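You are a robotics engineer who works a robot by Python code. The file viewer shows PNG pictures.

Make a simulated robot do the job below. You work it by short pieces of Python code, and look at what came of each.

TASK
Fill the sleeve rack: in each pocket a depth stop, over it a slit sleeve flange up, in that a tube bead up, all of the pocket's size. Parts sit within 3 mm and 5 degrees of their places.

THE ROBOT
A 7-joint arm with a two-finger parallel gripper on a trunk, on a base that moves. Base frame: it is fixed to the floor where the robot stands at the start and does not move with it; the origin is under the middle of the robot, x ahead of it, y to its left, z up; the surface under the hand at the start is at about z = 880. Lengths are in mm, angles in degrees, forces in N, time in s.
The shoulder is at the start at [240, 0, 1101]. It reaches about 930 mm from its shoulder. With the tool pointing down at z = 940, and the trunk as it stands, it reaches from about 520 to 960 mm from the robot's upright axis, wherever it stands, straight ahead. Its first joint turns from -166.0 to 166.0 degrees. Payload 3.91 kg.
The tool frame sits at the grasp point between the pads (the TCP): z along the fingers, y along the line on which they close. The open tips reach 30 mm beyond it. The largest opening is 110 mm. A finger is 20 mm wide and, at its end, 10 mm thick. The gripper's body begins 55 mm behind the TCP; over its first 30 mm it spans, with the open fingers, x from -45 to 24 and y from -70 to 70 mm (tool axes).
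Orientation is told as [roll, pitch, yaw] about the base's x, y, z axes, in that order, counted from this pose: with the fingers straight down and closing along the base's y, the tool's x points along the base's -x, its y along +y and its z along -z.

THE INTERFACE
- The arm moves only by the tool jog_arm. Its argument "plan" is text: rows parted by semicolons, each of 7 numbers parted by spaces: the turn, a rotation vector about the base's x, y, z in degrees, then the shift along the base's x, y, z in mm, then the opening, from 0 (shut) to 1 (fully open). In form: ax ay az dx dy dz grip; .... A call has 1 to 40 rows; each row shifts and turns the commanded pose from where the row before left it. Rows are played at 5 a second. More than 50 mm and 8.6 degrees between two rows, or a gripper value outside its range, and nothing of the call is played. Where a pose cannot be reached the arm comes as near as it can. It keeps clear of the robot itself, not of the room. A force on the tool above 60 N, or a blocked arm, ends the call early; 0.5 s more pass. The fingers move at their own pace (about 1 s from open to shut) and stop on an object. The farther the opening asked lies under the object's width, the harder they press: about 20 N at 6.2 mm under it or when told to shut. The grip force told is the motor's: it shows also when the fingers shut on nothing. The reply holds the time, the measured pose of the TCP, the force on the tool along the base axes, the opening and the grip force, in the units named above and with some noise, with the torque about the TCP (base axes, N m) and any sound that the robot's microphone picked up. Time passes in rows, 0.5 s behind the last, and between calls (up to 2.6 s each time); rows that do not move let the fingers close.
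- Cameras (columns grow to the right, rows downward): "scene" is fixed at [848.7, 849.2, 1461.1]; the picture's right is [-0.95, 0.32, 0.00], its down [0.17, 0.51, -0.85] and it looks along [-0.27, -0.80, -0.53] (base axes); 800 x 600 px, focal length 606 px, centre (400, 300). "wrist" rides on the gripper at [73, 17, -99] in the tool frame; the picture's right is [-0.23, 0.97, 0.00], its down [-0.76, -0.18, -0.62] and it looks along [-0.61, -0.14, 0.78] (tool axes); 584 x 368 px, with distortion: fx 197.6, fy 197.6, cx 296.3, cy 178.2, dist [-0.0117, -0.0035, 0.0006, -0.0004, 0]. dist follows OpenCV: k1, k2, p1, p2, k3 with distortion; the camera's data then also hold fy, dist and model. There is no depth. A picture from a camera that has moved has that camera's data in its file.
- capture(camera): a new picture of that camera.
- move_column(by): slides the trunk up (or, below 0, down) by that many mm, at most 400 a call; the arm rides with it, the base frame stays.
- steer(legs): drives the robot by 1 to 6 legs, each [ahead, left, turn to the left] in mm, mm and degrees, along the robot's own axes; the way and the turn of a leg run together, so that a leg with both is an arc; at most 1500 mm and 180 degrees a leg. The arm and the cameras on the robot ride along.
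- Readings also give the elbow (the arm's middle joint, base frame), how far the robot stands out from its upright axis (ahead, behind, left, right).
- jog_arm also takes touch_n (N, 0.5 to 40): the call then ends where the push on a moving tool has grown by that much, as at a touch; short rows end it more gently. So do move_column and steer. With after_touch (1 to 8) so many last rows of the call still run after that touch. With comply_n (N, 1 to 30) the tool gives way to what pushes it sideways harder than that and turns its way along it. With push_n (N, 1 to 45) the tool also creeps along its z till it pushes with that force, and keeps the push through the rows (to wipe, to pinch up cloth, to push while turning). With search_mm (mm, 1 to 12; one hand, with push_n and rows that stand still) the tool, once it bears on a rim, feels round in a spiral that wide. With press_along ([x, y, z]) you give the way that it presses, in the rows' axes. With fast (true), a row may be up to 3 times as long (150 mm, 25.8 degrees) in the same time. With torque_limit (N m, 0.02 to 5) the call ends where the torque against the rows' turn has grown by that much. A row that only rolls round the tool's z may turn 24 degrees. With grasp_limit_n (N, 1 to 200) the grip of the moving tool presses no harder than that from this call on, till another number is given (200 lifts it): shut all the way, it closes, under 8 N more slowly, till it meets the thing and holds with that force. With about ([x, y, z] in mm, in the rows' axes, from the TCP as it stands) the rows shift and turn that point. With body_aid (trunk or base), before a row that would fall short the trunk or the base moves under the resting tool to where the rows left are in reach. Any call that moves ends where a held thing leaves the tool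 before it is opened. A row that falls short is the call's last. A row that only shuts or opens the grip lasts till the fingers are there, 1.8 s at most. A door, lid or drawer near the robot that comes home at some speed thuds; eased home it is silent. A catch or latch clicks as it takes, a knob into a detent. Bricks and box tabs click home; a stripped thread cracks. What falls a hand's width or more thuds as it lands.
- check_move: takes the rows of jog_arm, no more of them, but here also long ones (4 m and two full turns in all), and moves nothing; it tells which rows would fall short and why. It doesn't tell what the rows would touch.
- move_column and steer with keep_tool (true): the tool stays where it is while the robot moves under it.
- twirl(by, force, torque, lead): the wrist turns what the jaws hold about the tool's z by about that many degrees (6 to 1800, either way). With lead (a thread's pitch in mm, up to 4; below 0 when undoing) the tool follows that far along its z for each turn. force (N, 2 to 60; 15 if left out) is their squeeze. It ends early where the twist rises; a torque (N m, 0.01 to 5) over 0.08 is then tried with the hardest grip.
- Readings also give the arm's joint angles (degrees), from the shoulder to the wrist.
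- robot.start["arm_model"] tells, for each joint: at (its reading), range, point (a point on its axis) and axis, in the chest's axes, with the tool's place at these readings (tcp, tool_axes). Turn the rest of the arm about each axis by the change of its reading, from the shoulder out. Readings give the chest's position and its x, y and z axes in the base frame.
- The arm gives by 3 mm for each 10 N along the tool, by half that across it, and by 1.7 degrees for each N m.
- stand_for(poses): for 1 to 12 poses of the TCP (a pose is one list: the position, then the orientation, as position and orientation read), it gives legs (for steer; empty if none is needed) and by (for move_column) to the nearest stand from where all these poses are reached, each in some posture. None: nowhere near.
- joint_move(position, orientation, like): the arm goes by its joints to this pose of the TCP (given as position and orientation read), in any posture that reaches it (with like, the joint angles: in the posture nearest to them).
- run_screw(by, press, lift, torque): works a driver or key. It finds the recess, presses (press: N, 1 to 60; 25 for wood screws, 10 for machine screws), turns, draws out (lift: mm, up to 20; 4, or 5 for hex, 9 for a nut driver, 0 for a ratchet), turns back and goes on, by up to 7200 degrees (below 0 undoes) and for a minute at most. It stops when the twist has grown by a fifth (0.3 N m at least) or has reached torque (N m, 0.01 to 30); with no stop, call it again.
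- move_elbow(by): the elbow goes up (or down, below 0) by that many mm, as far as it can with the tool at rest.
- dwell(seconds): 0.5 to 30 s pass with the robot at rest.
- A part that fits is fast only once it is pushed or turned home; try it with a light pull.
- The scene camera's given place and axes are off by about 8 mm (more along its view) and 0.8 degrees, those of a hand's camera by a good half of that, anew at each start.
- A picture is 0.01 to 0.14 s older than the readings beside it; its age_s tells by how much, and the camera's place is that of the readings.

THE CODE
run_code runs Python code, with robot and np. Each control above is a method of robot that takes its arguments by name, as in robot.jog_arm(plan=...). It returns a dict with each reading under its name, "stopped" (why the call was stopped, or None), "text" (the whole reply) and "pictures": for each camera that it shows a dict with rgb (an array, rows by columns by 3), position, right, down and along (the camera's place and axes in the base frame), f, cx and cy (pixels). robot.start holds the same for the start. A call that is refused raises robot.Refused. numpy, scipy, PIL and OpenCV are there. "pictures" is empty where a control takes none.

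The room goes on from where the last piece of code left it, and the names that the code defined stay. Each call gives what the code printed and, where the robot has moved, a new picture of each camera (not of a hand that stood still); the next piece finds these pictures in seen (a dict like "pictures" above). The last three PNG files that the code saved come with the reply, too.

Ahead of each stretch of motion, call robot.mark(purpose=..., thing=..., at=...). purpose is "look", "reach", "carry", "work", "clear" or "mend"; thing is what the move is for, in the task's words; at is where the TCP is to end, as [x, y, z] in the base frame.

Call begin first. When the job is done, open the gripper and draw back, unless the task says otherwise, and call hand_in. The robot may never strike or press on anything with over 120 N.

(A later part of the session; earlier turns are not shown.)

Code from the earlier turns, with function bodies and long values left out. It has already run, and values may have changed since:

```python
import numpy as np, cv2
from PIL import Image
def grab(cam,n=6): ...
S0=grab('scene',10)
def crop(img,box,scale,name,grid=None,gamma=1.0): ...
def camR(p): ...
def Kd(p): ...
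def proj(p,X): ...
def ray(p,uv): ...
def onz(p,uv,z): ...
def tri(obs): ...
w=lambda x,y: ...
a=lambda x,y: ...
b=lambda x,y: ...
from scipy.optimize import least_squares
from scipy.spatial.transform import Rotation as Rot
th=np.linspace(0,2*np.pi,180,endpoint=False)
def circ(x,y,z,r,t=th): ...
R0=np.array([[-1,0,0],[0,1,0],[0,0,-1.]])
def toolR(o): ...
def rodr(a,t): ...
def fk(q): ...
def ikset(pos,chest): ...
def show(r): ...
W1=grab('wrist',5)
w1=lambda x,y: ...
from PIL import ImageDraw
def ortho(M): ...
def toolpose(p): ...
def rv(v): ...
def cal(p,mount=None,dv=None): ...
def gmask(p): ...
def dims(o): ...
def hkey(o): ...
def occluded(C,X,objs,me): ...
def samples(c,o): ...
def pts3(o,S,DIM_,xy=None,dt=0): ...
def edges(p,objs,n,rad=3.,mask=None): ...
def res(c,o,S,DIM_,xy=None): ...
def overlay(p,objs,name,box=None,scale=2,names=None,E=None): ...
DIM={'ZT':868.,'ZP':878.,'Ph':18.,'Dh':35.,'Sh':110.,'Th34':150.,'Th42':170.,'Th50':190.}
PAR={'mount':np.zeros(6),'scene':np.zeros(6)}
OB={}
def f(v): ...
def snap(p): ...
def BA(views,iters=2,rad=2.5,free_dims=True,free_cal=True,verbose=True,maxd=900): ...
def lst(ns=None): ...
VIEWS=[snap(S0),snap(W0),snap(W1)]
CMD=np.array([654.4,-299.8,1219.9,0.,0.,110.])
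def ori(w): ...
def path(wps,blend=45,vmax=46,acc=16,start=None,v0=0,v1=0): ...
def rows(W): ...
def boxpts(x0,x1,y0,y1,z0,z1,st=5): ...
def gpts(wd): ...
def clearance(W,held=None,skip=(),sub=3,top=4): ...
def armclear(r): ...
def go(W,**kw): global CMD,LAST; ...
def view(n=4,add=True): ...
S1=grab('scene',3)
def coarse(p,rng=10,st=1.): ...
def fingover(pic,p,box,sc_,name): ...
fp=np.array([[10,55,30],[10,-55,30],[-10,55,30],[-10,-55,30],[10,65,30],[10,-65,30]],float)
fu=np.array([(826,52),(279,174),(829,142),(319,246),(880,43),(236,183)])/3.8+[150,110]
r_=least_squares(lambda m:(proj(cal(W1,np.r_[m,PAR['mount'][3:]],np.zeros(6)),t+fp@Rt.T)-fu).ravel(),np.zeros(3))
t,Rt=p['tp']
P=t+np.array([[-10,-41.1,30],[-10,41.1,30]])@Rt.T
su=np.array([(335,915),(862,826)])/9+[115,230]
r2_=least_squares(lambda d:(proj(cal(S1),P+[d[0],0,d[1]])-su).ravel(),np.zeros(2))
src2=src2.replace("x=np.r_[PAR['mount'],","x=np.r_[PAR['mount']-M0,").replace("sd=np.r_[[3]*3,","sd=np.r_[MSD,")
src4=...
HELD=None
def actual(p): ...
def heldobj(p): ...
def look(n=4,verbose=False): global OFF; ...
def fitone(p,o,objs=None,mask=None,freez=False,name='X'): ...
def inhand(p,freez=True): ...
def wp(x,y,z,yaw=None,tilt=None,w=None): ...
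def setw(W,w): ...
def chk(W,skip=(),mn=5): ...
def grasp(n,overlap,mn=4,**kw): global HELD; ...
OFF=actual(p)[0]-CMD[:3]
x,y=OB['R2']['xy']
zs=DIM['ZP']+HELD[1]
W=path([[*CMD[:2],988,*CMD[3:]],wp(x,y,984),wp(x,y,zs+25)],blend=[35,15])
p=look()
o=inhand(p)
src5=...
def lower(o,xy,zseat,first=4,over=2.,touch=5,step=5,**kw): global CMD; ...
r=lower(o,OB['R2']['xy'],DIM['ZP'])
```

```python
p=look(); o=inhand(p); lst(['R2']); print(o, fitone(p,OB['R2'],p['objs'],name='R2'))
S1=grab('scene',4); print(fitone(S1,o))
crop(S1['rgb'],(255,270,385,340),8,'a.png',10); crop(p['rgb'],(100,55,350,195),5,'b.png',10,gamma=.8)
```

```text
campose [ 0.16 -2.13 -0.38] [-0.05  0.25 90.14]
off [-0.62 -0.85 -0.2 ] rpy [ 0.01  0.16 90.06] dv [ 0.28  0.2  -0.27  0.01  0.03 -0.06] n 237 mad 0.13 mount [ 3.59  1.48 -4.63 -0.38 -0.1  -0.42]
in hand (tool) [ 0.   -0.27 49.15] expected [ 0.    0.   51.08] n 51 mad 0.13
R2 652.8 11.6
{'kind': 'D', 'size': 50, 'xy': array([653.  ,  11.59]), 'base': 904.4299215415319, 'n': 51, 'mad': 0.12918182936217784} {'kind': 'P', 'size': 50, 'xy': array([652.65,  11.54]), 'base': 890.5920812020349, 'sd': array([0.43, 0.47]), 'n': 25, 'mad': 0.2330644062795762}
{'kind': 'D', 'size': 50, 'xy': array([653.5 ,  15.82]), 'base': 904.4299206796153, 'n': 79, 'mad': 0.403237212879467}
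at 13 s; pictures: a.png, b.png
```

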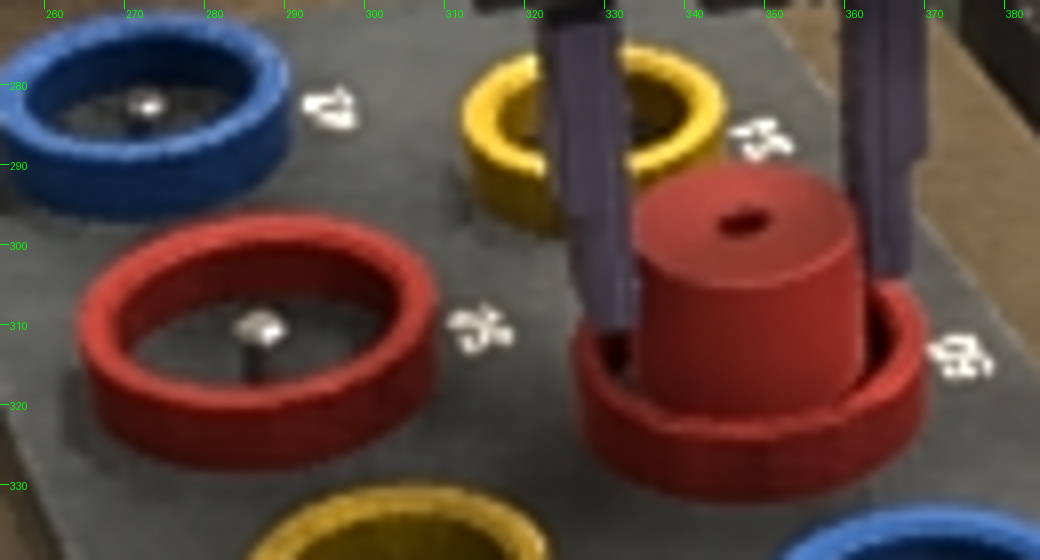

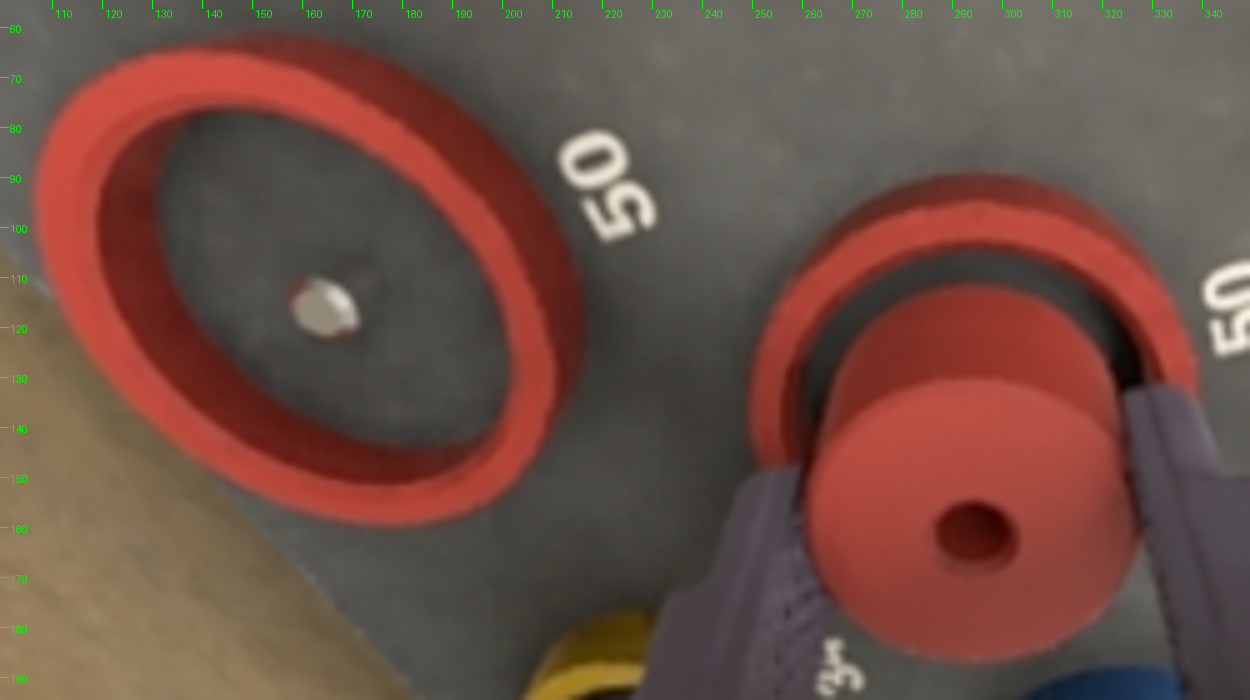

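```python
cs=cal(S1)
print('pin R1',tri([(cs,(255+260/8,270+325/8)),(cal(p),(100+323/5,55+309/5)),(cal(W1),np.array(w1(789,239))+.5)]),OB['R1']['xy'])
print('stop top',tri([(cs,(255+743/8,270+222/8)),(cal(p),(100+977/5,55+538/5))]),o['base']+DIM['Dh'])
print(onz(cal(p),[(100+934/5,55+538/5),(100+1020/5,55+538/5)],938.5),onz(cal(p),[(100+303/5,55+326/5),(100+347/5,55+289/5)],906))
crop(VIEWS[3]['rgb'],(240,0,310,50),14,'a.png',5); print(onz(cal(VIEWS[3]),[(265,15),(283,15)],913))
```

```text
pin R1 (array([749.33, -32.56, 902.78]), [array([0.2, 0.1]), array([-0. , -0.5]), array([0.2, 0.2])]) [749.6  -32.06]
stop top (array([653.04,  12.97, 937.03]), [array([ 0.2, -0. ]), array([-0.4,  0. ])]) 938.3516846034773
[[658.54  10.64 938.5 ]
 [646.5   13.54 938.5 ]] [[751.98 -31.21 906.  ]
 [741.54 -34.77 906.  ]]
[[915.56 -52.39 913.  ]
 [903.51 -49.52 913.  ]]
at 13 s; pictures: a.png
```

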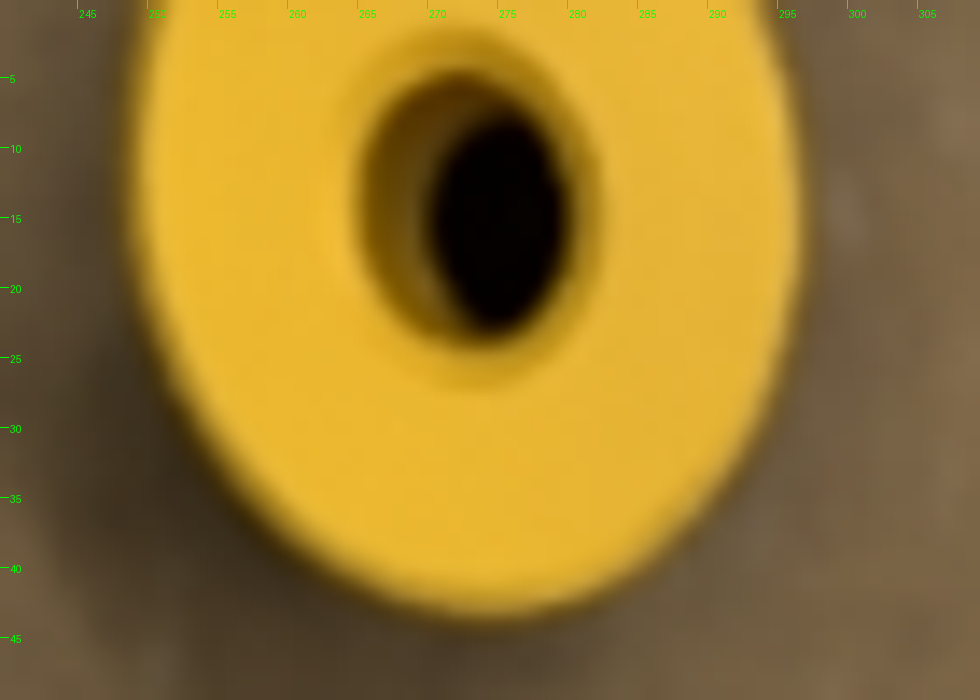

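```python
def subS(S,m):
    S=dict(S)
    for k in['ki','t','fr','side','uv','n','g']: S[k]=S[k][m]
    return S
o2=dict(o,base=903.5,xy=np.array([653,12.3]))
Sw=edges(dict(p,mask=p['mask0']),{'X':o},'X',2); Ss=edges(S1,{'X':o2},'X',2); Ss=subS(Ss,(Ss['fr']==1)&(np.abs(Ss['n'][:,1])>.5))
cw=cal(p)
def f(v):
    D=dict(DIM); D['Do50']=v[3]; D['Dh']=v[4]; oo=dict(o,base=v[2])
    return np.r_[res(cw,oo,Sw,D,v[:2]),res(cs,oo,Ss,D,v[:2])]
r_=least_squares(f,[653,12,904,24.2,34],loss='cauchy',f_scale=.4); print(r_.x,np.median(np.abs(r_.fun)),actual(p)[0])
print({k:round(float(v),2) for k,v in DIM.items()})
box=(140,95,190,135); sc_=20
im=Image.fromarray((255*(p['rgb']/255)**.7).astype(np.uint8)).crop(box); im=im.resize((im.width*sc_,im.height*sc_),Image.BICUBIC); d=ImageDraw.Draw(im)
for z,rr,col in[(904,3.5,(0,255,0)),(902.5,5,(0,255,255)),(890.5,5,(255,255,0))]:
    for x,y in (proj(cw,circ(*OB['R1']['xy'],z,rr,th[::6]))-box[:2])*sc_: d.ellipse([x-2,y-2,x+2,y+2],fill=col)
im.save('a.png')
```

```text
[653.28  12.8  901.75  24.62  34.75] 0.20361960290918016 [652.74  11.73 953.58]
{'ZT': 879.13, 'ZP': 890.59, 'Ph': 17.45, 'Dh': 33.92, 'Sh': 109.12, 'Th34': 148.62, 'Th42': 168.55, 'Th50': 188.82, 'Po34': 29.31, 'Pi34': 23.63, 'Do34': 16.3, 'So34': 25.34, 'Si34': 18.99, 'Sb34': 22.06, 'To34': 18.33, 'Ti34': 12.43, 'Tb34': 16.84, 'Po42': 33.36, 'Pi42': 27.84, 'Do42': 20.27, 'So42': 29.43, 'Si42': 22.8, 'Sb42': 25.77, 'To42': 22.49, 'Ti42': 16.51, 'Tb42': 21.05, 'Po50': 37.38, 'Pi50': 31.73, 'Do50': 24.24, 'So50': 33.03, 'Si50': 26.86, 'Sb50': 29.86, 'To50': 26.28, 'Ti50': 20.37, 'Tb50': 25.07}
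at 13 s; pictures: a.png
```

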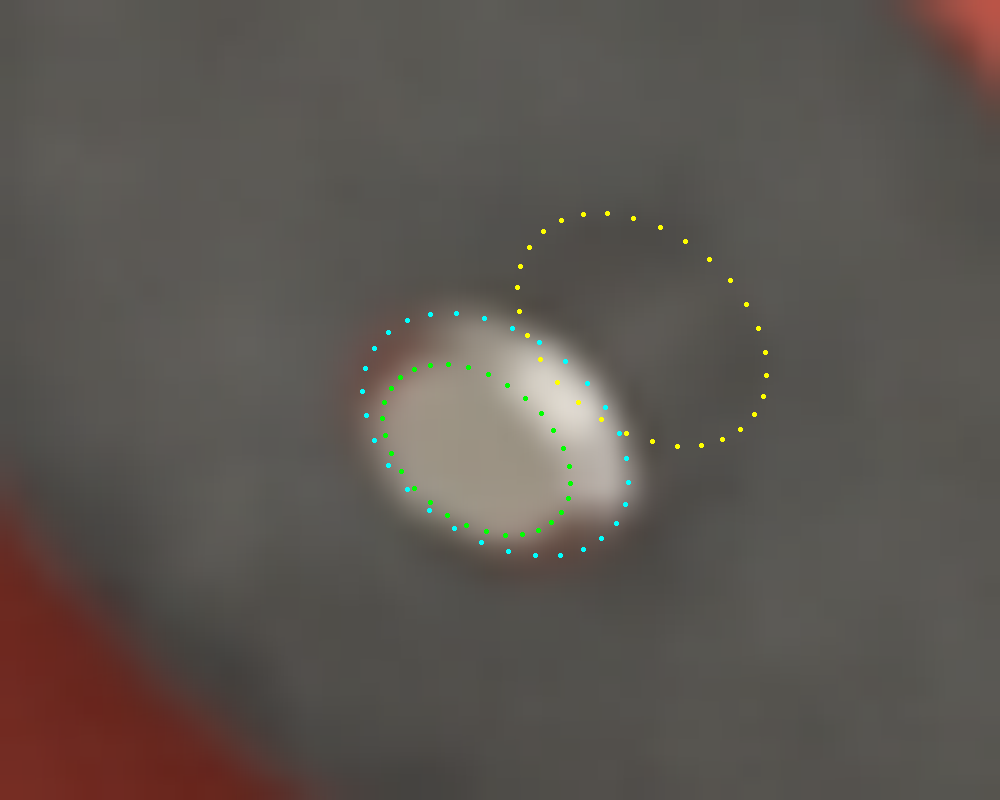

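```python
o=inhand(p,freez=False); print(o)
r=lower(o,OB['R2']['xy'],DIM['ZP'],first=1,step=3,touch=12,over=2.5)
p=look(); o=inhand(p,freez=False); print(o); o=inhand(p); print(o)
```

```text
in hand (tool) [-0.87 -0.65 51.07] expected [ 0.    0.   51.08] n 50 mad 0.33
{'kind': 'D', 'size': 50, 'xy': array([653.39,  12.45]), 'base': 902.5009543509192, 'n': 50, 'mad': 0.3290653705783334}
shift [-0.58 -0.88]
t 15.0 cmd [652.78  11.7  939.37  90.     0.  ] err [-0.18  0.3   2.33] [0.0, 0.0, 90.0] F [0.0, -0.2, 1.4] T [0.01, -0.05, 0.0] w 48.0 20.2 | elbow [471.5, 318.4, 1201.0] chest z 1159.8 arm (200, 'SC') STOP stopped in row 6: the force on the tool changed by as much as was asked; the commanded pose now lies on the row's line, as far along as the tool got {"joints allow a turn about the tool's z of": [140.0, -190.0], 'stopped in row 6': "the force on the tool changed by as much as was asked; the commanded pose now lies on the row's line, as far along as the tool got"}
above seat 0.0
campose [-0.15 -1.67  0.82] [-0.04  0.08 90.11]
off [-0.28 -0.83  0.71] rpy [-0.03  0.05 90.04] dv [-0.11 -0.15  0.19 -0.01 -0.01 -0.01] n 217 mad 0.13 mount [ 3.6   1.52 -4.63 -0.39 -0.09 -0.43]
in hand (tool) [-1.   -0.42 51.08] expected [ 0.    0.   51.08] n 49 mad 0.39
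{'kind': 'D', 'size': 50, 'xy': array([652.95,  11.82]), 'base': 891.116817839842, 'n': 49, 'mad': 0.3885188997780026}
in hand (tool) [-0.17 -0.26 49.47] expected [ 0.    0.   51.08] n 49 mad 0.15
{'kind': 'D', 'size': 50, 'xy': array([652.79,  10.99]), 'base': 892.7213669211137, 'n': 49, 'mad': 0.1547999030280383}
at 15 s; pictures: scene, wrist
```

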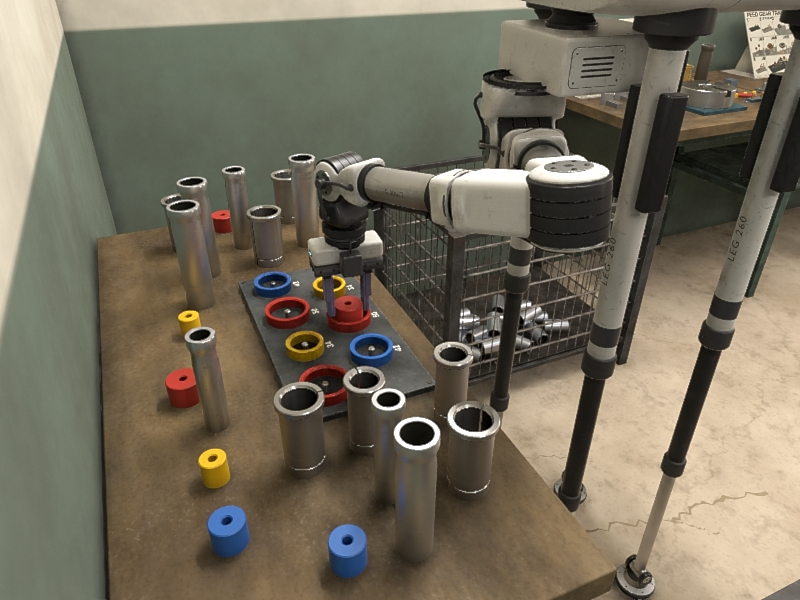

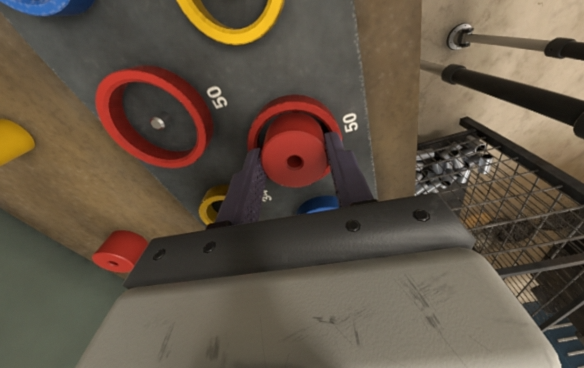

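```python
cylp=np.vstack([circ(0,0,z,r_,th[::5]) for z,r_ in[(-110,42),(-125,44),(-140,46),(-160,52),(-180,56),(-205,60)]])
BODY=np.vstack([boxpts(-25,25,-71,71,-115,-55,7),boxpts(-46,-24,-24,24,-112,-55,7),cylp]); CAMB=np.vstack([boxpts(62,104,-3,42,-130,-90,8),boxpts(25,62,0,25,-135,-110,8)])
S1=grab('scene',2); t,Rt=actual(p); box=(270,130,420,340); sc_=5
im=Image.fromarray(S1['rgb'].astype(np.uint8)).crop(box); im=im.resize((im.width*sc_,im.height*sc_),Image.BICUBIC); d=ImageDraw.Draw(im)
for x,y in (proj(cal(S1),t+np.vstack([BODY])@Rt.T)-box[:2])*sc_: d.point([x,y],fill=(0,255,0))
im.save('a.png')
def scan(n,z,wd,yaws=range(30,331,15),tilt=0):
    print(n,' '.join('%d:%d'%(y,clearance([*OB[n]['xy'],z,y,tilt,wd],skip=(n,))[0][1]) for y in yaws))
for n in['y1','y2','r2','r3','b1','b2']: scan(n,930,OB[n]['size']+20)
for n in['B1','Y1','R1','Y2','B2','R3']: scan(n,942,OB[n]['size']+20)
for n in['SA','SB','SC','SD','SE','SF','SG']: scan(n,995,OB[n]['size']+37)
```

```text
y1 30:14 45:23 60:0 75:-24 90:-24 105:-22 120:-2 135:3 150:-4 165:0 180:-2 195:-1 210:14 225:19 240:20 255:24 270:22 285:19 300:20 315:3 330:-4
y2 30:15 45:17 60:6 75:-4 90:-7 105:-7 120:-3 135:16 150:7 165:8 180:10 195:6 210:15 225:17 240:6 255:8 270:9 285:5 300:13 315:21 330:7
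r2 30:-8 45:-11 60:0 75:15 90:10 105:14 120:16 135:13 150:11 165:12 180:-5 195:-10 210:-8 225:-11 240:0 255:15 270:17 285:-2 300:-7 315:-7 330:-7
r3 30:9 45:9 60:19 75:17 90:12 105:-2 120:-3 135:-2 150:-3 165:-1 180:7 195:11 210:9 225:9 240:23 255:29 270:7 285:-19 300:-20 315:-16 330:-3
b1 30:32 45:31 60:31 75:32 90:40 105:30 120:31 135:33 150:29 165:31 180:26 195:20 210:18 225:23 240:36 255:53 270:40 285:30 300:31 315:33 330:29
b2 30:-20 45:-7 60:-13 75:-19 90:-18 105:-20 120:-7 135:4 150:0 165:3 180:5 195:1 210:0 225:2 240:-13 255:-19 270:-18 285:-20 300:-7 315:7 330:8
B1 30:27 45:32 60:29 75:30 90:32 105:28 120:33 135:33 150:27 165:6 180:0 195:-7 210:4 225:29 240:29 255:30 270:32 285:28 300:33 315:38 330:29
Y1 30:30 45:34 60:35 75:35 90:34 105:31 120:31 135:31 150:31 165:30 180:30 195:30 210:30 225:34 240:35 255:35 270:34 285:31 300:31 315:31 330:31
R1 30:28 45:23 60:23 75:23 90:24 105:31 120:31 135:31 150:32 165:27 180:26 195:26 210:28 225:23 240:23 255:23 270:24 285:31 300:31 315:31 330:32
Y2 30:30 45:35 60:35 75:35 90:34 105:31 120:31 135:31 150:31 165:30 180:30 195:30 210:30 225:35 240:35 255:35 270:34 285:31 300:31 315:31 330:31
B2 30:27 45:32 60:35 75:35 90:31 105:27 120:27 135:27 150:28 165:26 180:26 195:26 210:27 225:32 240:35 255:35 270:31 285:27 300:27 315:27 330:28
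R3 30:16 45:19 60:32 75:38 90:33 105:28 120:27 135:27 150:29 165:19 180:16 195:20 210:16 225:19 240:32 255:42 270:33 285:28 300:27 315:27 330:29
SA 30:32 45:30 60:16 75:7 90:6 105:6 120:8 135:17 150:31 165:42 180:49 195:36 210:32 225:30 240:16 255:7 270:6 285:6 300:8 315:17 330:31
SB 30:22 45:26 60:14 75:7 90:6 105:6 120:7 135:14 150:22 165:18 180:18 195:17 210:22 225:26 240:14 255:7 270:6 285:6 300:7 315:14 330:22
SC 30:53 45:65 60:55 75:49 90:48 105:47 120:49 135:47 150:42 165:42 180:41 195:44 210:53 225:65 240:55 255:49 270:48 285:47 300:49 315:47 330:42
SD 30:37 45:26 60:22 75:22 90:18 105:12 120:16 135:14 150:13 165:26 180:41 195:38 210:37 225:26 240:22 255:22 270:18 285:12 300:16 315:14 330:13
SE 30:3 45:2 60:8 75:18 90:12 105:6 120:11 135:8 150:9 165:16 180:2 195:2 210:3 225:2 240:8 255:22 270:12 285:6 300:11 315:8 330:9
SF 30:38 45:45 60:61 75:61 90:66 105:63 120:61 135:59 150:45 165:37 180:41 195:40 210:38 225:45 240:46 255:33 270:20 285:18 300:17 315:24 330:45
SG 30:30 45:15 60:13 75:16 90:13 105:16 120:31 135:35 150:38 165:32 180:33 195:35 210:30 225:15 240:13 255:16 270:13 285:16 300:17 315:18 330:36
at 15 s; pictures: a.png
```

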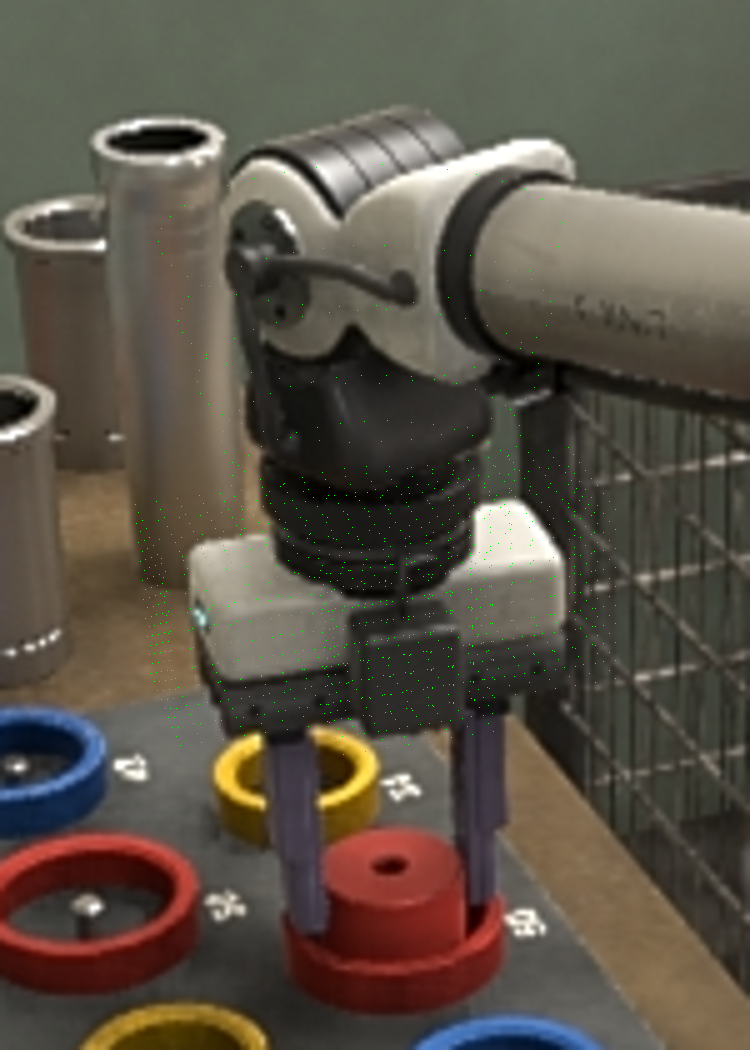

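```python
cylp=np.vstack([circ(0,0,z,r_,th[::5]) for z,r_ in[(-110,36),(-125,37),(-140,39),(-160,46),(-180,55),(-205,58)]])
BODY=np.vstack([boxpts(-25,25,-58,58,-115,-55,7),boxpts(-46,-24,-20,20,-108,-55,7),cylp])
for n in['y1','y2','r2','r3','b1','b2']: scan(n,930,OB[n]['size']+20)
src6=r'''
def release(pocket,zbase,wd):
    """rows that open the fingers; books the part in its pocket"""
    global HELD,CMD
    n=HELD[0]; o=OB[n]; OB[n]=dict(kind=o['kind'],size=o['size'],xy=OB[pocket]['xy'].copy(),base=zbase,placed=pocket); HELD=None
    A=CMD.copy(); B=A.copy(); B[5]=wd; return n,np.array([A,B])
def leave(pocket,zbase,wd,wps,blend,thing,at,zclear,mn=5,dry=False):
    """open, rise, and flow on to the next part"""
    global HELD
    h,ob=HELD,OB[HELD[0]]; n,Wo=release(pocket,zbase,wd)
    try:
        W=path(wps,blend=blend,start=Wo[-1]); chk(W,mn=mn)
        if dry: raise AssertionError('dry')
    except AssertionError:
        HELD=h; OB[n]=ob
        if dry: return
        raise
    k=int(np.argmax(W[:,2]>=zclear))
    robot.mark(purpose='clear',thing=NAME[ob['kind']]+' %d'%ob['size'],at=[float(v) for v in W[k,:3]])
    go(np.vstack([Wo,path([W[k]],start=Wo[-1])[1:]]))
    robot.mark(purpose='reach',thing=thing,at=[float(v) for v in at])
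    j=0
    W2=path(wps,blend=blend); c=clearance(W2); assert c[0][1]>=mn,c
    return go(W2)
NAME={'D':'depth stop','S':'slit sleeve','T':'tube'}
def here(z,w=None,yaw=None): return [CMD[0],CMD[1],z,CMD[3] if yaw is None else yaw,CMD[4],CMD[5] if w is None else w]
def offat(x,y):
    A=np.array([[1,(p['cmd'][0]-750)/200,p['cmd'][1]/300] for p in VIEWS if 'cmd' in p]); B=np.array([actual(p)[0]-p['cmd'][:3] for p in VIEWS if 'cmd' in p])
    q=np.array([1,(x-750)/200,y/300]); w_=1/(.3+((A-q)**2).sum(1))
    return q@np.linalg.solve(A.T@(A*w_[:,None])+.05*np.eye(3),A.T@(B*w_[:,None]))
def over(n,z,yaw,w,tilt=0):
    x,y=OB[n]['xy']; f=offat(x,y); return [x-f[0],y-f[1],z,yaw,tilt,w]
'''
exec(src6)
leave('R2','ZP',68,[here(985,68),[850,60,985,105,0,68],over('r2',965,112,68)],[20,50],'depth stop 50',[*OB['r2']['xy'],930],958)
p=look(); lst(['r1','R2','r2']); overlay(p,p['objs'],'b.png',None,2)
```

```text
y1 30:16 45:23 60:0 75:-24 90:-24 105:-22 120:-2 135:10 150:8 165:12 180:10 195:8 210:16 225:22 240:21 255:24 270:22 285:21 300:21 315:10 330:8
y2 30:21 45:23 60:17 75:-4 90:-7 105:-7 120:-3 135:16 150:18 165:21 180:23 195:18 210:18 225:23 240:17 255:21 270:22 285:17 300:20 315:24 330:18
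r2 30:4 45:1 60:2 75:15 90:13 105:14 120:16 135:13 150:13 165:12 180:0 195:2 210:4 225:1 240:2 255:15 270:17 285:-2 300:-7 315:-7 330:-7
r3 30:20 45:19 60:19 75:19 90:15 105:6 120:7 135:11 150:7 165:7 180:17 195:24 210:22 225:19 240:27 255:29 270:7 285:-19 300:-20 315:-16 330:5
b1 30:32 45:31 60:31 75:32 90:43 105:41 120:44 135:46 150:41 165:31 180:26 195:20 210:18 225:23 240:36 255:54 270:46 285:41 300:44 315:46 330:41
b2 30:-20 45:-7 60:-11 75:-8 90:-6 105:-10 120:-6 135:7 150:1 165:3 180:5 195:1 210:3 225:2 240:-11 255:-8 270:-6 285:-10 300:-6 315:7 330:8
10 rows [('R2/fing', 3.6, 0.0), ('r1/fing', 9.8, 0.0), ('TC/body', 16.5, 10.0), ('r2/fing', 23.2, 9.7)] every row is in reach
Traceback (most recent call last):
  File "code21", line 38, in <module>
    leave('R2','ZP',68,[here(985,68),[850,60,985,105,0,68],over('r2',965,112,68)],[20,50],'depth stop 50',[*OB['r2']['xy'],930],958)
    ~~~~~^^^^^^^^^^^^^^^^^^^^^^^^^^^^^^^^^^^^^^^^^^^^^^^^^^^^^^^^^^^^^^^^^^^^^^^^^^^^^^^^^^^^^^^^^^^^^^^^^^^^^^^^^^^^^^^^^^^^^^^^^^^
AssertionError: clearance
at 15 s; pictures: scene, wrist
```

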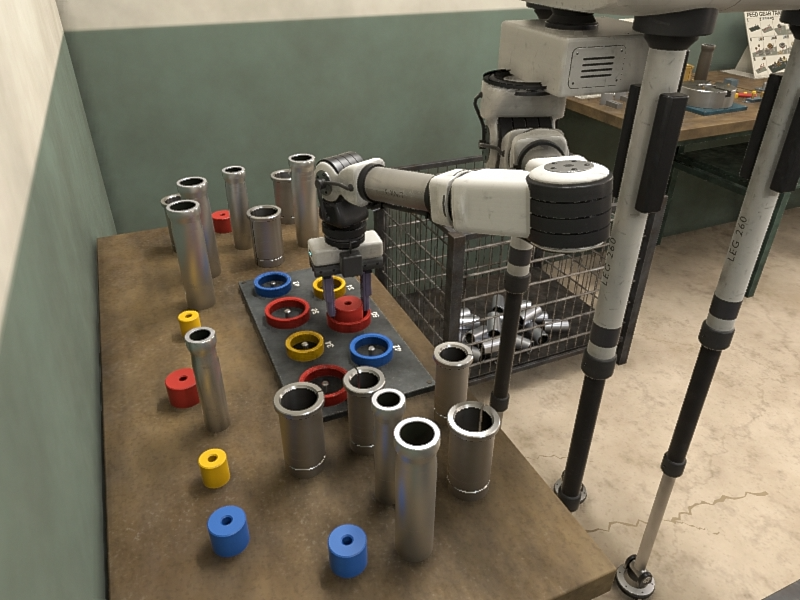

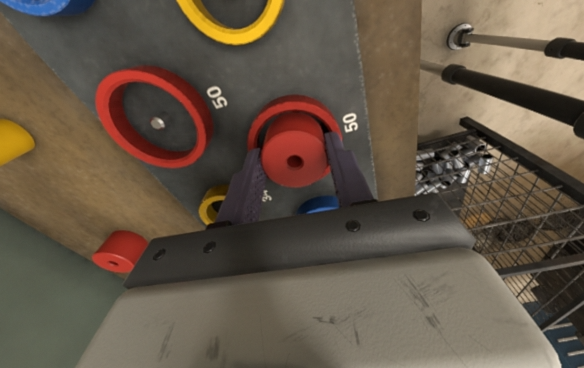

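```python
def leave(pocket,zbase,wd,zclear,wps,blend,nxt,zg,mn=5,dry=False):
    global HELD
    h,ob=HELD,OB[HELD[0]]; n,Wo=release(pocket,zbase,wd)
    try:
        Wc=np.vstack([Wo,path([here(zclear,wd)],start=Wo[-1],acc=18)[1:]]); W=path(wps,blend=blend,start=Wc[-1])
        chk(np.vstack([Wc[1:],W[1:]]),skip=(pocket,),mn=mn)
        assert not dry
    except AssertionError:
        HELD=h; OB[n]=ob
        if dry: return
        raise
    robot.mark(purpose='clear',thing=NAME[ob['kind']]+' %d'%ob['size'],at=[float(v) for v in Wc[-1,:3]])
    r=go(Wc); assert not r['stopped']
    robot.mark(purpose='reach',thing=NAME[OB[nxt]['kind']]+' %d'%OB[nxt]['size'],at=[*map(float,OB[nxt]['xy']),zg])
    r=go(W); assert not r['stopped']; return r
leave('R2','ZP',68,965,[[700,20,990,92,0,68],[850,60,985,105,0,68],over('r2',962,112,68)],[30,50],'r2',930)
p=look(); lst(['r1','R2','r2']); overlay(p,p['objs'],'b.png',None,2)
```

```text
13 rows [('r1/fing', 9.8, 0.0), ('TC/body', 16.5, 13.0), ('r2/fing', 20.4, 12.7), ('R1/fing', 25.5, 0.0)] every row is in reach
t 16.7 cmd [652.78  11.7  965.    90.     0.  ] err [ 0.02 -1.6   0.6 ] [-0.1, 0.0, 90.1] F [-0.2, -0.5, -0.2] T [0.04, 0.01, -0.01] w 67.8 0.2 | elbow [465.1, 315.8, 1215.6] chest z 1159.9 arm (216, 'SC')  {"joints allow a turn about the tool's z of": [140.0, -200.0]}
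t 19.0 cmd [920.8  116.26 962.   112.     0.  ] err [-0.1  -0.06  1.2 ] [0.1, 0.1, 112.0] F [-0.3, 0.4, -0.5] T [0.0, -0.01, 0.0] w 67.8 0.1 | elbow [585.7, 250.3, 1193.8] chest z 1159.9 arm (147, 'TC')  {"joints allow a turn about the tool's z of": [130.0, -210.0]}
campose [-0.34 -1.88  1.02] [  0.09   0.28 111.99]
off [-0.17 -0.76  0.34] rpy [  0.04   0.23 111.99] dv [ 0.05  0.2  -0.76 -0.01 -0.07 -0.  ] n 269 mad 0.13 mount [ 3.71  1.62 -4.63 -0.39 -0.06 -0.44]
r1 652.8 11.6; R2 652.8 11.4; r2 922.6 116.8
at 19 s; pictures: scene, wrist, b.png
```

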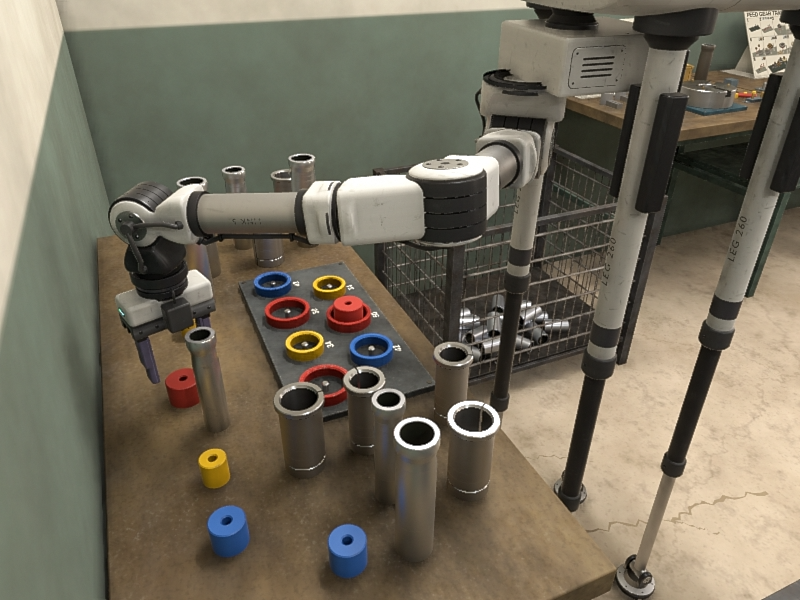

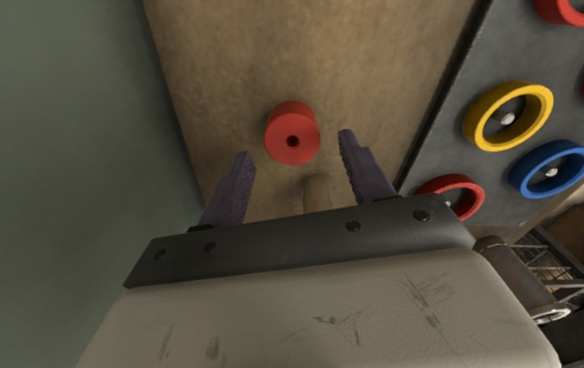

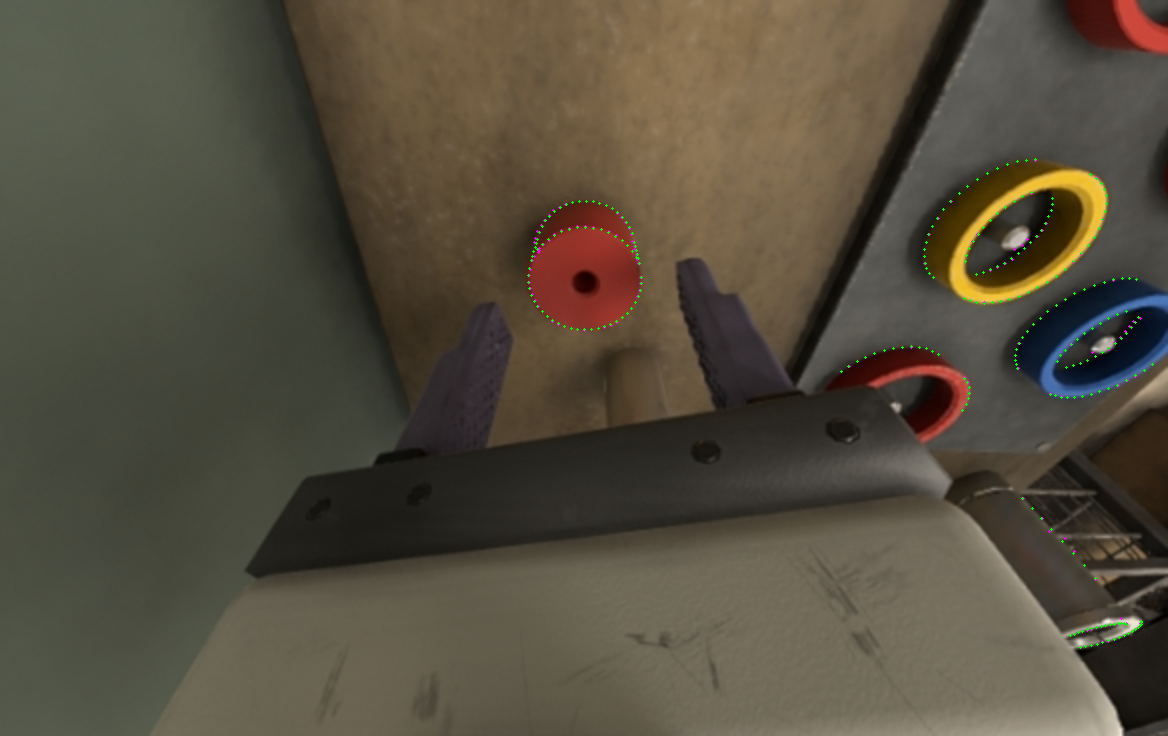

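```python
def offat(x,y): return np.median([actual(p)[0]-p['cmd'][:3] for p in VIEWS if 'cmd' in p][-6:],0)
def pick(n,overlap,**kw):
    o=OB[n]; r=grasp(n,overlap,**kw); D=2*dims(o)[2]; assert not r['stopped'] and D-3.5<r['grip_width']<D+2,'grip'
def carry(pocket,wps,blend,zseat,mn=5):
    o=OB[HELD[0]]; assert o['size']==OB[pocket]['size']
    W=path(wps,blend=blend); chk(W,mn=mn)
    robot.mark(purpose='carry',thing=NAME[o['kind']]+' %d'%o['size'],at=[*map(float,OB[pocket]['xy']),float(zseat+HELD[1])])
    r=go(W); assert not r['stopped']; return r
pick('r2',13)
carry('R3',[here(985),[800,75,985,112,0,0],over('R3',985,112,0),over('R3',966,112,0)],[30,60,15],DIM['ZP'])
p=look(); o=inhand(p,False); print(o['xy'],OB['R3']['xy'],fitone(p,OB['R3'],p['objs'],name='R3')['xy'])
if np.linalg.norm(o['xy']-OB['R3']['xy'])<4 and o['mad']<.5:
    r=lower(o,OB['R3']['xy'],DIM['ZP'],step=4,touch=12,over=2.5)
```

```text
4 rows [('r2/fing', 9.4, 4.0), ('TC/body', 15.7, 4.0), ('wall/', 53.8, 4.0), ('TC/fing', 54.9, 4.0)] every row is in reach
t 21.4 cmd [922.73 117.53 929.92 112.     0.  ] err [ 0.17 -0.03 -0.92] [0.0, 0.1, 112.0] F [-0.2, -0.2, -0.7] T [-0.02, 0.0, 0.01] w 47.5 20.1 | elbow [585.6, 247.2, 1175.7] chest z 1159.9 arm (118, 'TC')  {"joints allow a turn about the tool's z of": [130.0, -210.0]}
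10 rows [('R3/part', 6.8, 10.0), ('TC/body', 15.2, 2.3), ('Y2/part', 25.9, 6.3), ('R3/fing', 27.7, 10.0)] every row is in reach
t 23.8 cmd [730.23 178.17 966.   112.     0.  ] err [ 0.37  0.73 -0.3 ] [0.1, 0.1, 112.0] F [0.3, 0.1, -1.3] T [0.04, 0.01, 0.03] w 47.5 19.3 | elbow [404.1, 333.1, 1208.2] chest z 1161.1 arm (197, 'SC')  {"joints allow a turn about the tool's z of": [130.0, -210.0]}
campose [ 0.55 -0.5  -0.8 ] [ -0.02   0.08 112.01]
off [ 0.41  0.17 -0.33] rpy [  0.06   0.08 112.  ] dv [-0.05  0.06  0.22  0.    0.02 -0.  ] n 204 mad 0.25 mount [ 3.72  1.62 -4.63 -0.4  -0.06 -0.44]
in hand (tool) [-0.34 -0.52 50.92] expected [ 0.    0.   50.92] n 51 mad 0.34
[730.98 178.76] [729.99 177.33] [729.97 177.28]
shift [-0.99 -1.43]
t 25.4 cmd [729.24 176.74 939.61 112.     0.  ] err [0.46 0.86 1.69] [0.0, 0.1, 112.0] F [0.0, 0.3, 4.5] T [-0.04, 0.06, -0.02] w 47.5 20.0 | elbow [409.3, 334.6, 1197.0] chest z 1161.2 arm (177, 'SB')  {"joints allow a turn about the tool's z of": [130.0, -210.0]}
above seat -0.5
at 25 s; pictures: scene, wrist
```

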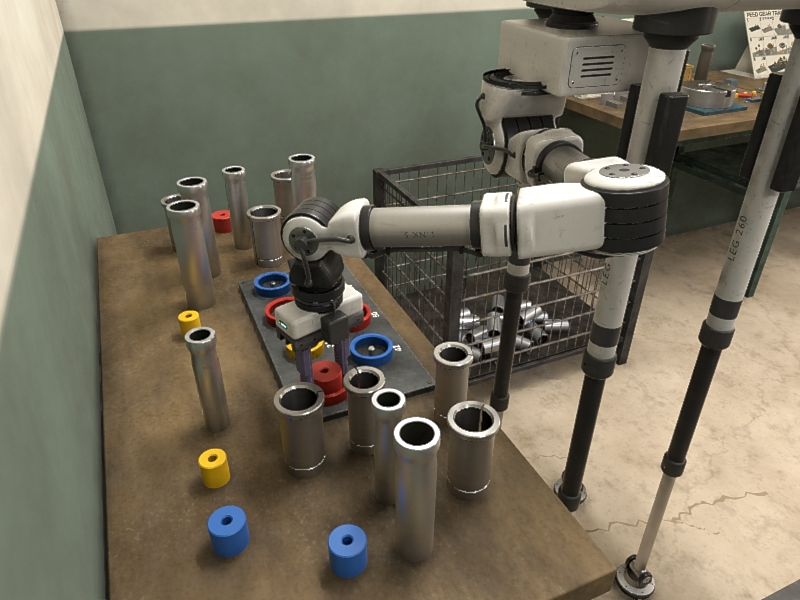

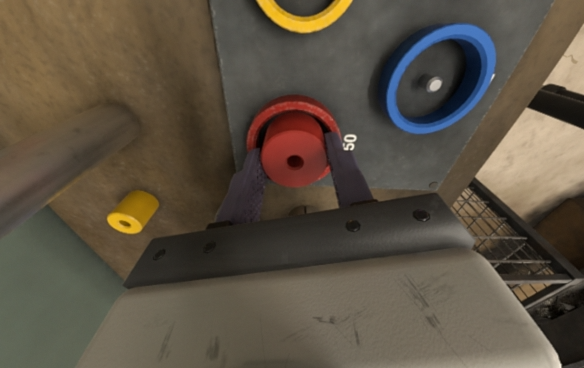

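```python
e=onz(cal(S0),[(97.5,238.5),(108.5,598)],DIM['ZT']); WALLP=e[0,:2]; d=e[1,:2]-e[0,:2]; WALLN=np.array([d[1],-d[0]])/np.linalg.norm(d); print(e)
leave('R3','ZP',68,965,[[745,180,1040,118,0,62],[830,260,1045,150,0,54],over('y2',1035,165,54),over('y2',962,165,54)],[45,40,35],'y2',930,mn=8)
p=look(); lst(['r2','R3','y2']); overlay(p,p['objs'],'b.png',None,2)
```

```text
[[1091.93 -492.81  879.27]
 [1009.03  415.55  879.27]]
15 rows [('r2/fing', 8.9, 0.0), ('y2/fing', 21.3, 15.0), ('TC/body', 22.5, 14.0), ('B2/fing', 26.9, 0.0)] every row is in reach
t 27.4 cmd [729.24 176.74 965.   112.     0.  ] err [-0.14  0.76 -0.2 ] [0.0, 0.1, 112.0] F [0.2, -0.5, -0.4] T [-0.01, 0.02, 0.01] w 67.5 0.0 | elbow [405.2, 332.7, 1206.2] chest z 1161.1 arm (198, 'SB')  {"joints allow a turn about the tool's z of": [130.0, -210.0]}
t 30.2 cmd [893.19 288.04 962.   165.     0.  ] err [-0.59  0.46 -0.1 ] [0.1, -0.1, 165.1] F [-0.6, -0.8, -0.7] T [0.02, -0.01, -0.02] w 53.7 0.0 | elbow [532.8, 286.9, 1195.3] chest z 1161.1 arm (163, 'TC')  {"joints allow a turn about the tool's z of": [160.0, -180.0]}
campose [ 1.9  -0.28 -0.39] [  0.03  -0.02 165.02]
off [ 0.89  0.21 -0.38] rpy [  0.    -0.09 165.06] dv [ 0.24  0.13 -0.14  0.07  0.02  0.  ] n 192 mad 0.37 mount [ 4.02  1.75 -4.63 -0.36 -0.04 -0.44]
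r2 730.0 177.3; R3 729.9 177.0; y2 892.8 286.8
at 30 s; pictures: scene, wrist, b.png
```

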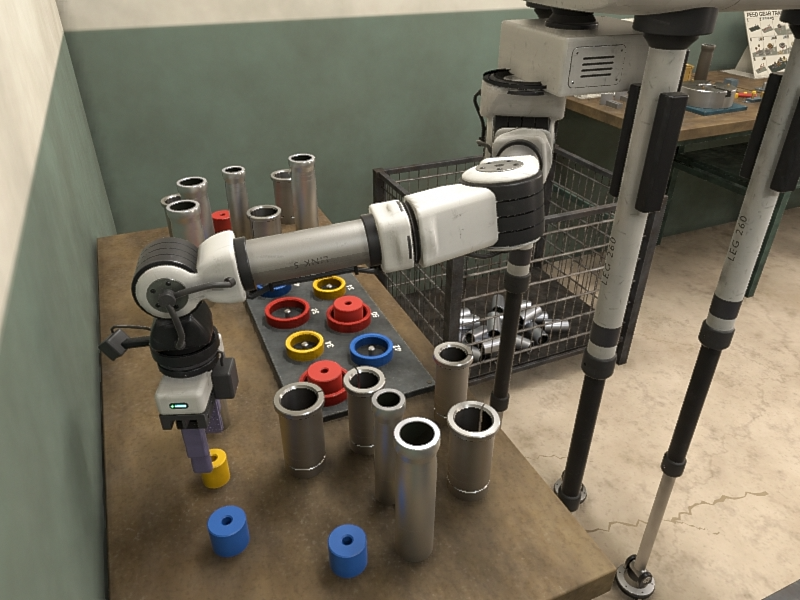

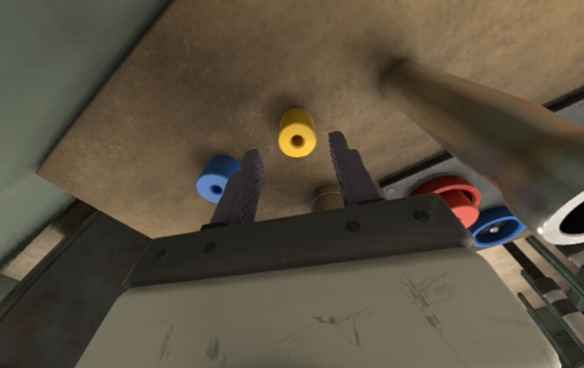

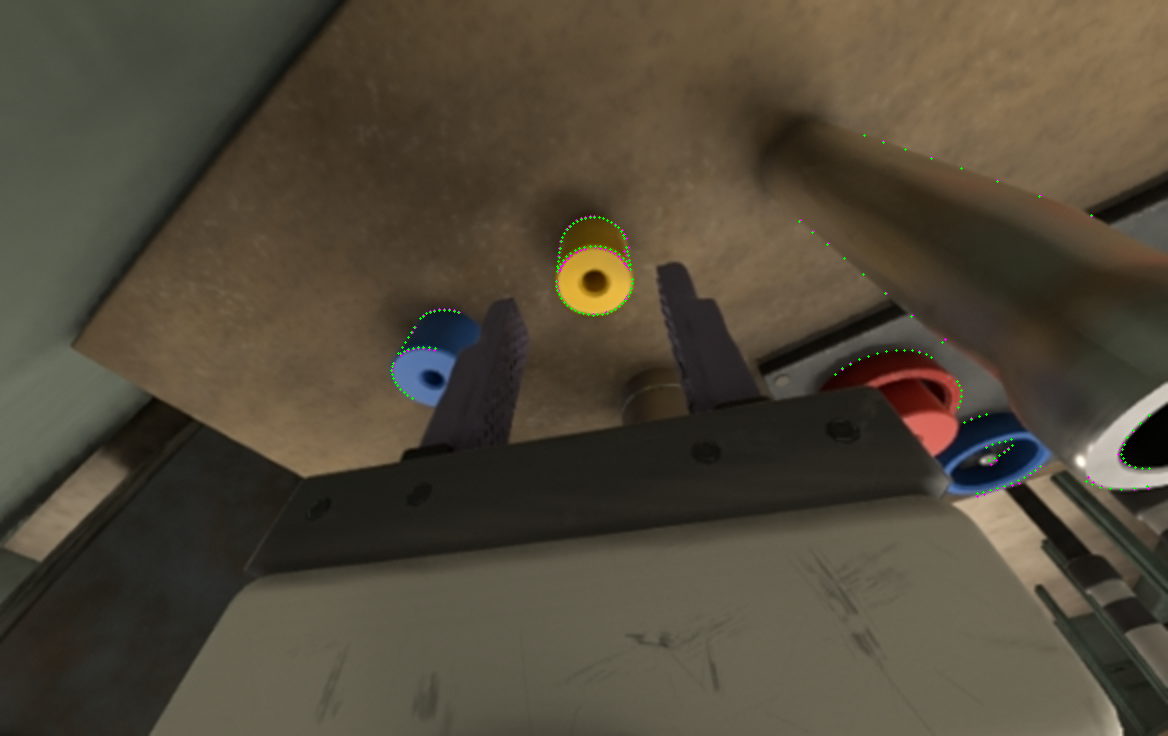

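```python
def aim(p,n):
    f=fitone(p,OB[n],p['objs'],name=n); print(n,'model',OB[n]['xy'],'this view',f['xy'],f['n'],'mad %.2f'%f['mad'])
    assert np.linalg.norm(f['xy']-OB[n]['xy'])<2
    OB[n]=dict(OB[n],xy=f['xy'])
def setstop(pk):
    global p,o
    p=look(); o=inhand(p,False); f=fitone(p,OB[pk],p['objs'],name=pk); print(o['xy'],OB[pk]['xy'],f['xy'])
    assert np.linalg.norm(o['xy']-OB[pk]['xy'])<4 and o['mad']<.6 and np.linalg.norm(f['xy']-OB[pk]['xy'])<1
    return lower(o,(OB[pk]['xy']+f['xy'])/2,DIM['ZP'],step=4,touch=12,over=2.8)
aim(p,'y2'); pick('y2',13)
carry('Y2',[here(1060),[815,235,1060,160,0,0],over('Y2',1010,150,0),over('Y2',966,150,0)],[35,50,30],DIM['ZP'])
r=setstop('Y2')
```

```text
y2 model [892.84 286.79] this view [892.96 286.77] 75 mad 0.26
4 rows [('y2/fing', 10.3, 4.0), ('TC/body', 21.2, 4.0), ('wall/', 28.3, 0.0), ('SA/body', 32.7, 4.0)] every row is in reach
t 32.2 cmd [892.07 286.55 930.8  165.     0.  ] err [1.03 0.35 0.5 ] [0.1, -0.1, 165.0] F [-1.0, 0.3, 0.2] T [-0.03, -0.01, 0.01] w 31.9 20.3 | elbow [530.8, 288.3, 1183.2] chest z 1161.1 arm (136, 'TC')  {"joints allow a turn about the tool's z of": [160.0, -180.0]}
12 rows [('Y2/part', 6.7, 12.0), ('TC/body', 21.2, 0.0), ('Y2/fing', 27.7, 12.0), ('wall/', 29.6, 0.0)] every row is in reach
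t 35.0 cmd [739.84  72.95 966.   150.     0.  ] err [-0.24  0.65 -0.2 ] [-0.1, 0.1, 150.2] F [-0.9, 0.2, -0.7] T [0.04, 0.02, 0.02] w 31.9 20.1 | elbow [475.5, 311.2, 1233.8] chest z 1161.1 arm (220, 'TC')  {"joints allow a turn about the tool's z of": [190.0, -150.0]}
campose [-0.76 -0.09  0.73] [ -0.06   0.15 150.16]
off [-0.24 -0.51  0.42] rpy [ -0.11   0.11 150.22] dv [ 0.27 -0.79  0.15  0.04 -0.01  0.04] n 415 mad 0.13 mount [ 4.05  2.01 -4.63 -0.35 -0.03 -0.43]
in hand (tool) [ 0.09 -0.02 50.97] expected [ 0.    0.   50.97] n 44 mad 0.25
[739.83  72.45] [739.39  72.26] [739.47  72.43]
shift [-0.4  -0.11]
t 36.7 cmd [739.44  72.84 938.82 150.     0.  ] err [ 0.36 -0.64  4.28] [-0.2, 0.1, 150.2] F [-0.7, 0.1, 8.3] T [0.05, 0.08, 0.03] w 31.9 19.9 | elbow [476.8, 308.6, 1224.0] chest z 1161.4 arm (206, 'TC')  {"joints allow a turn about the tool's z of": [190.0, -160.0]}
above seat 1.1
at 37 s; pictures: scene, wrist
```

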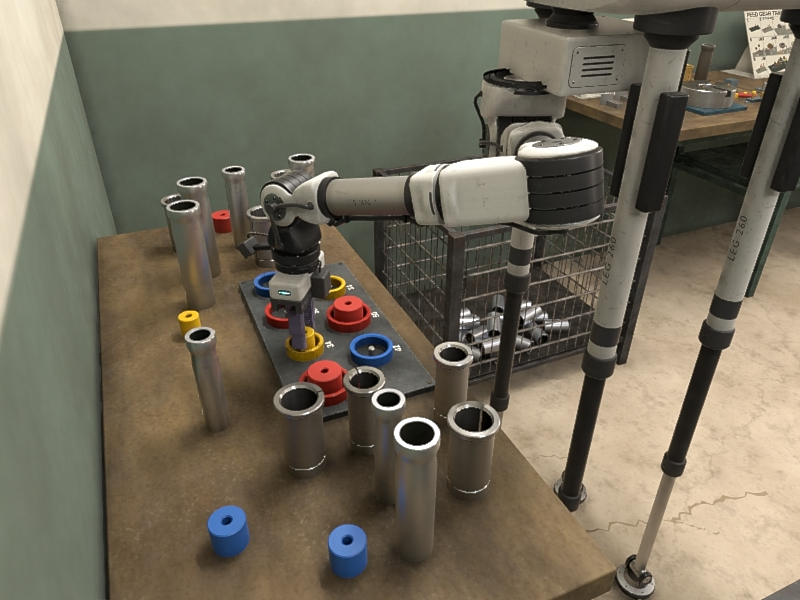

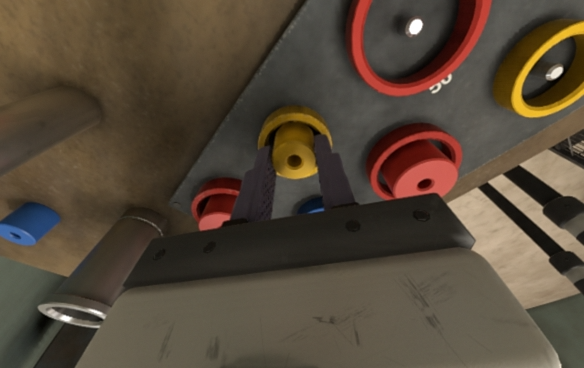

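```python
def scan2(n,wd,tilt,yaws=range(105,241,15),ov=12):
    z0,z1,r=dims(OB[n]); out=[]
    for y in yaws:
        ax=ori([0,0,0,y,tilt]).apply([0,0,-1.]); t=np.r_[OB[n]['xy'],z1-ov/2]-ax*(30-ov/2)
        c=clearance(np.array([[*t,y,tilt,wd],[*(t-ax*60),y,tilt,wd]]),skip=(n,))[0]; out.append('%d:%d %s'%(y,c[1],c[0]))
    print(n,tilt,' | '.join(out))
for t in(0,-6,-10): scan2('b2',60,t)
```

```text
b2 0 105:-10 TB/body | 120:-6 TB/body | 135:7 TB/body | 150:1 TB/body | 165:3 TB/body | 180:5 TB/body | 195:1 TB/body | 210:3 TB/body | 225:2 TB/body | 240:-11 TB/body
b2 -6 105:-8 TB/body | 120:1 TB/body | 135:11 TB/body | 150:8 TB/body | 165:12 TB/body | 180:13 TB/body | 195:10 TB/body | 210:9 TB/body | 225:10 TB/body | 240:-4 TB/body
b2 -10 105:-5 TB/body | 120:7 TB/body | 135:14 TB/body | 150:14 TB/body | 165:18 TB/body | 180:19 TB/body | 195:16 TB/body | 210:13 TB/body | 225:16 TB/body | 240:1 TB/body
at 37 s; pictures: none, as the robot has not moved
```

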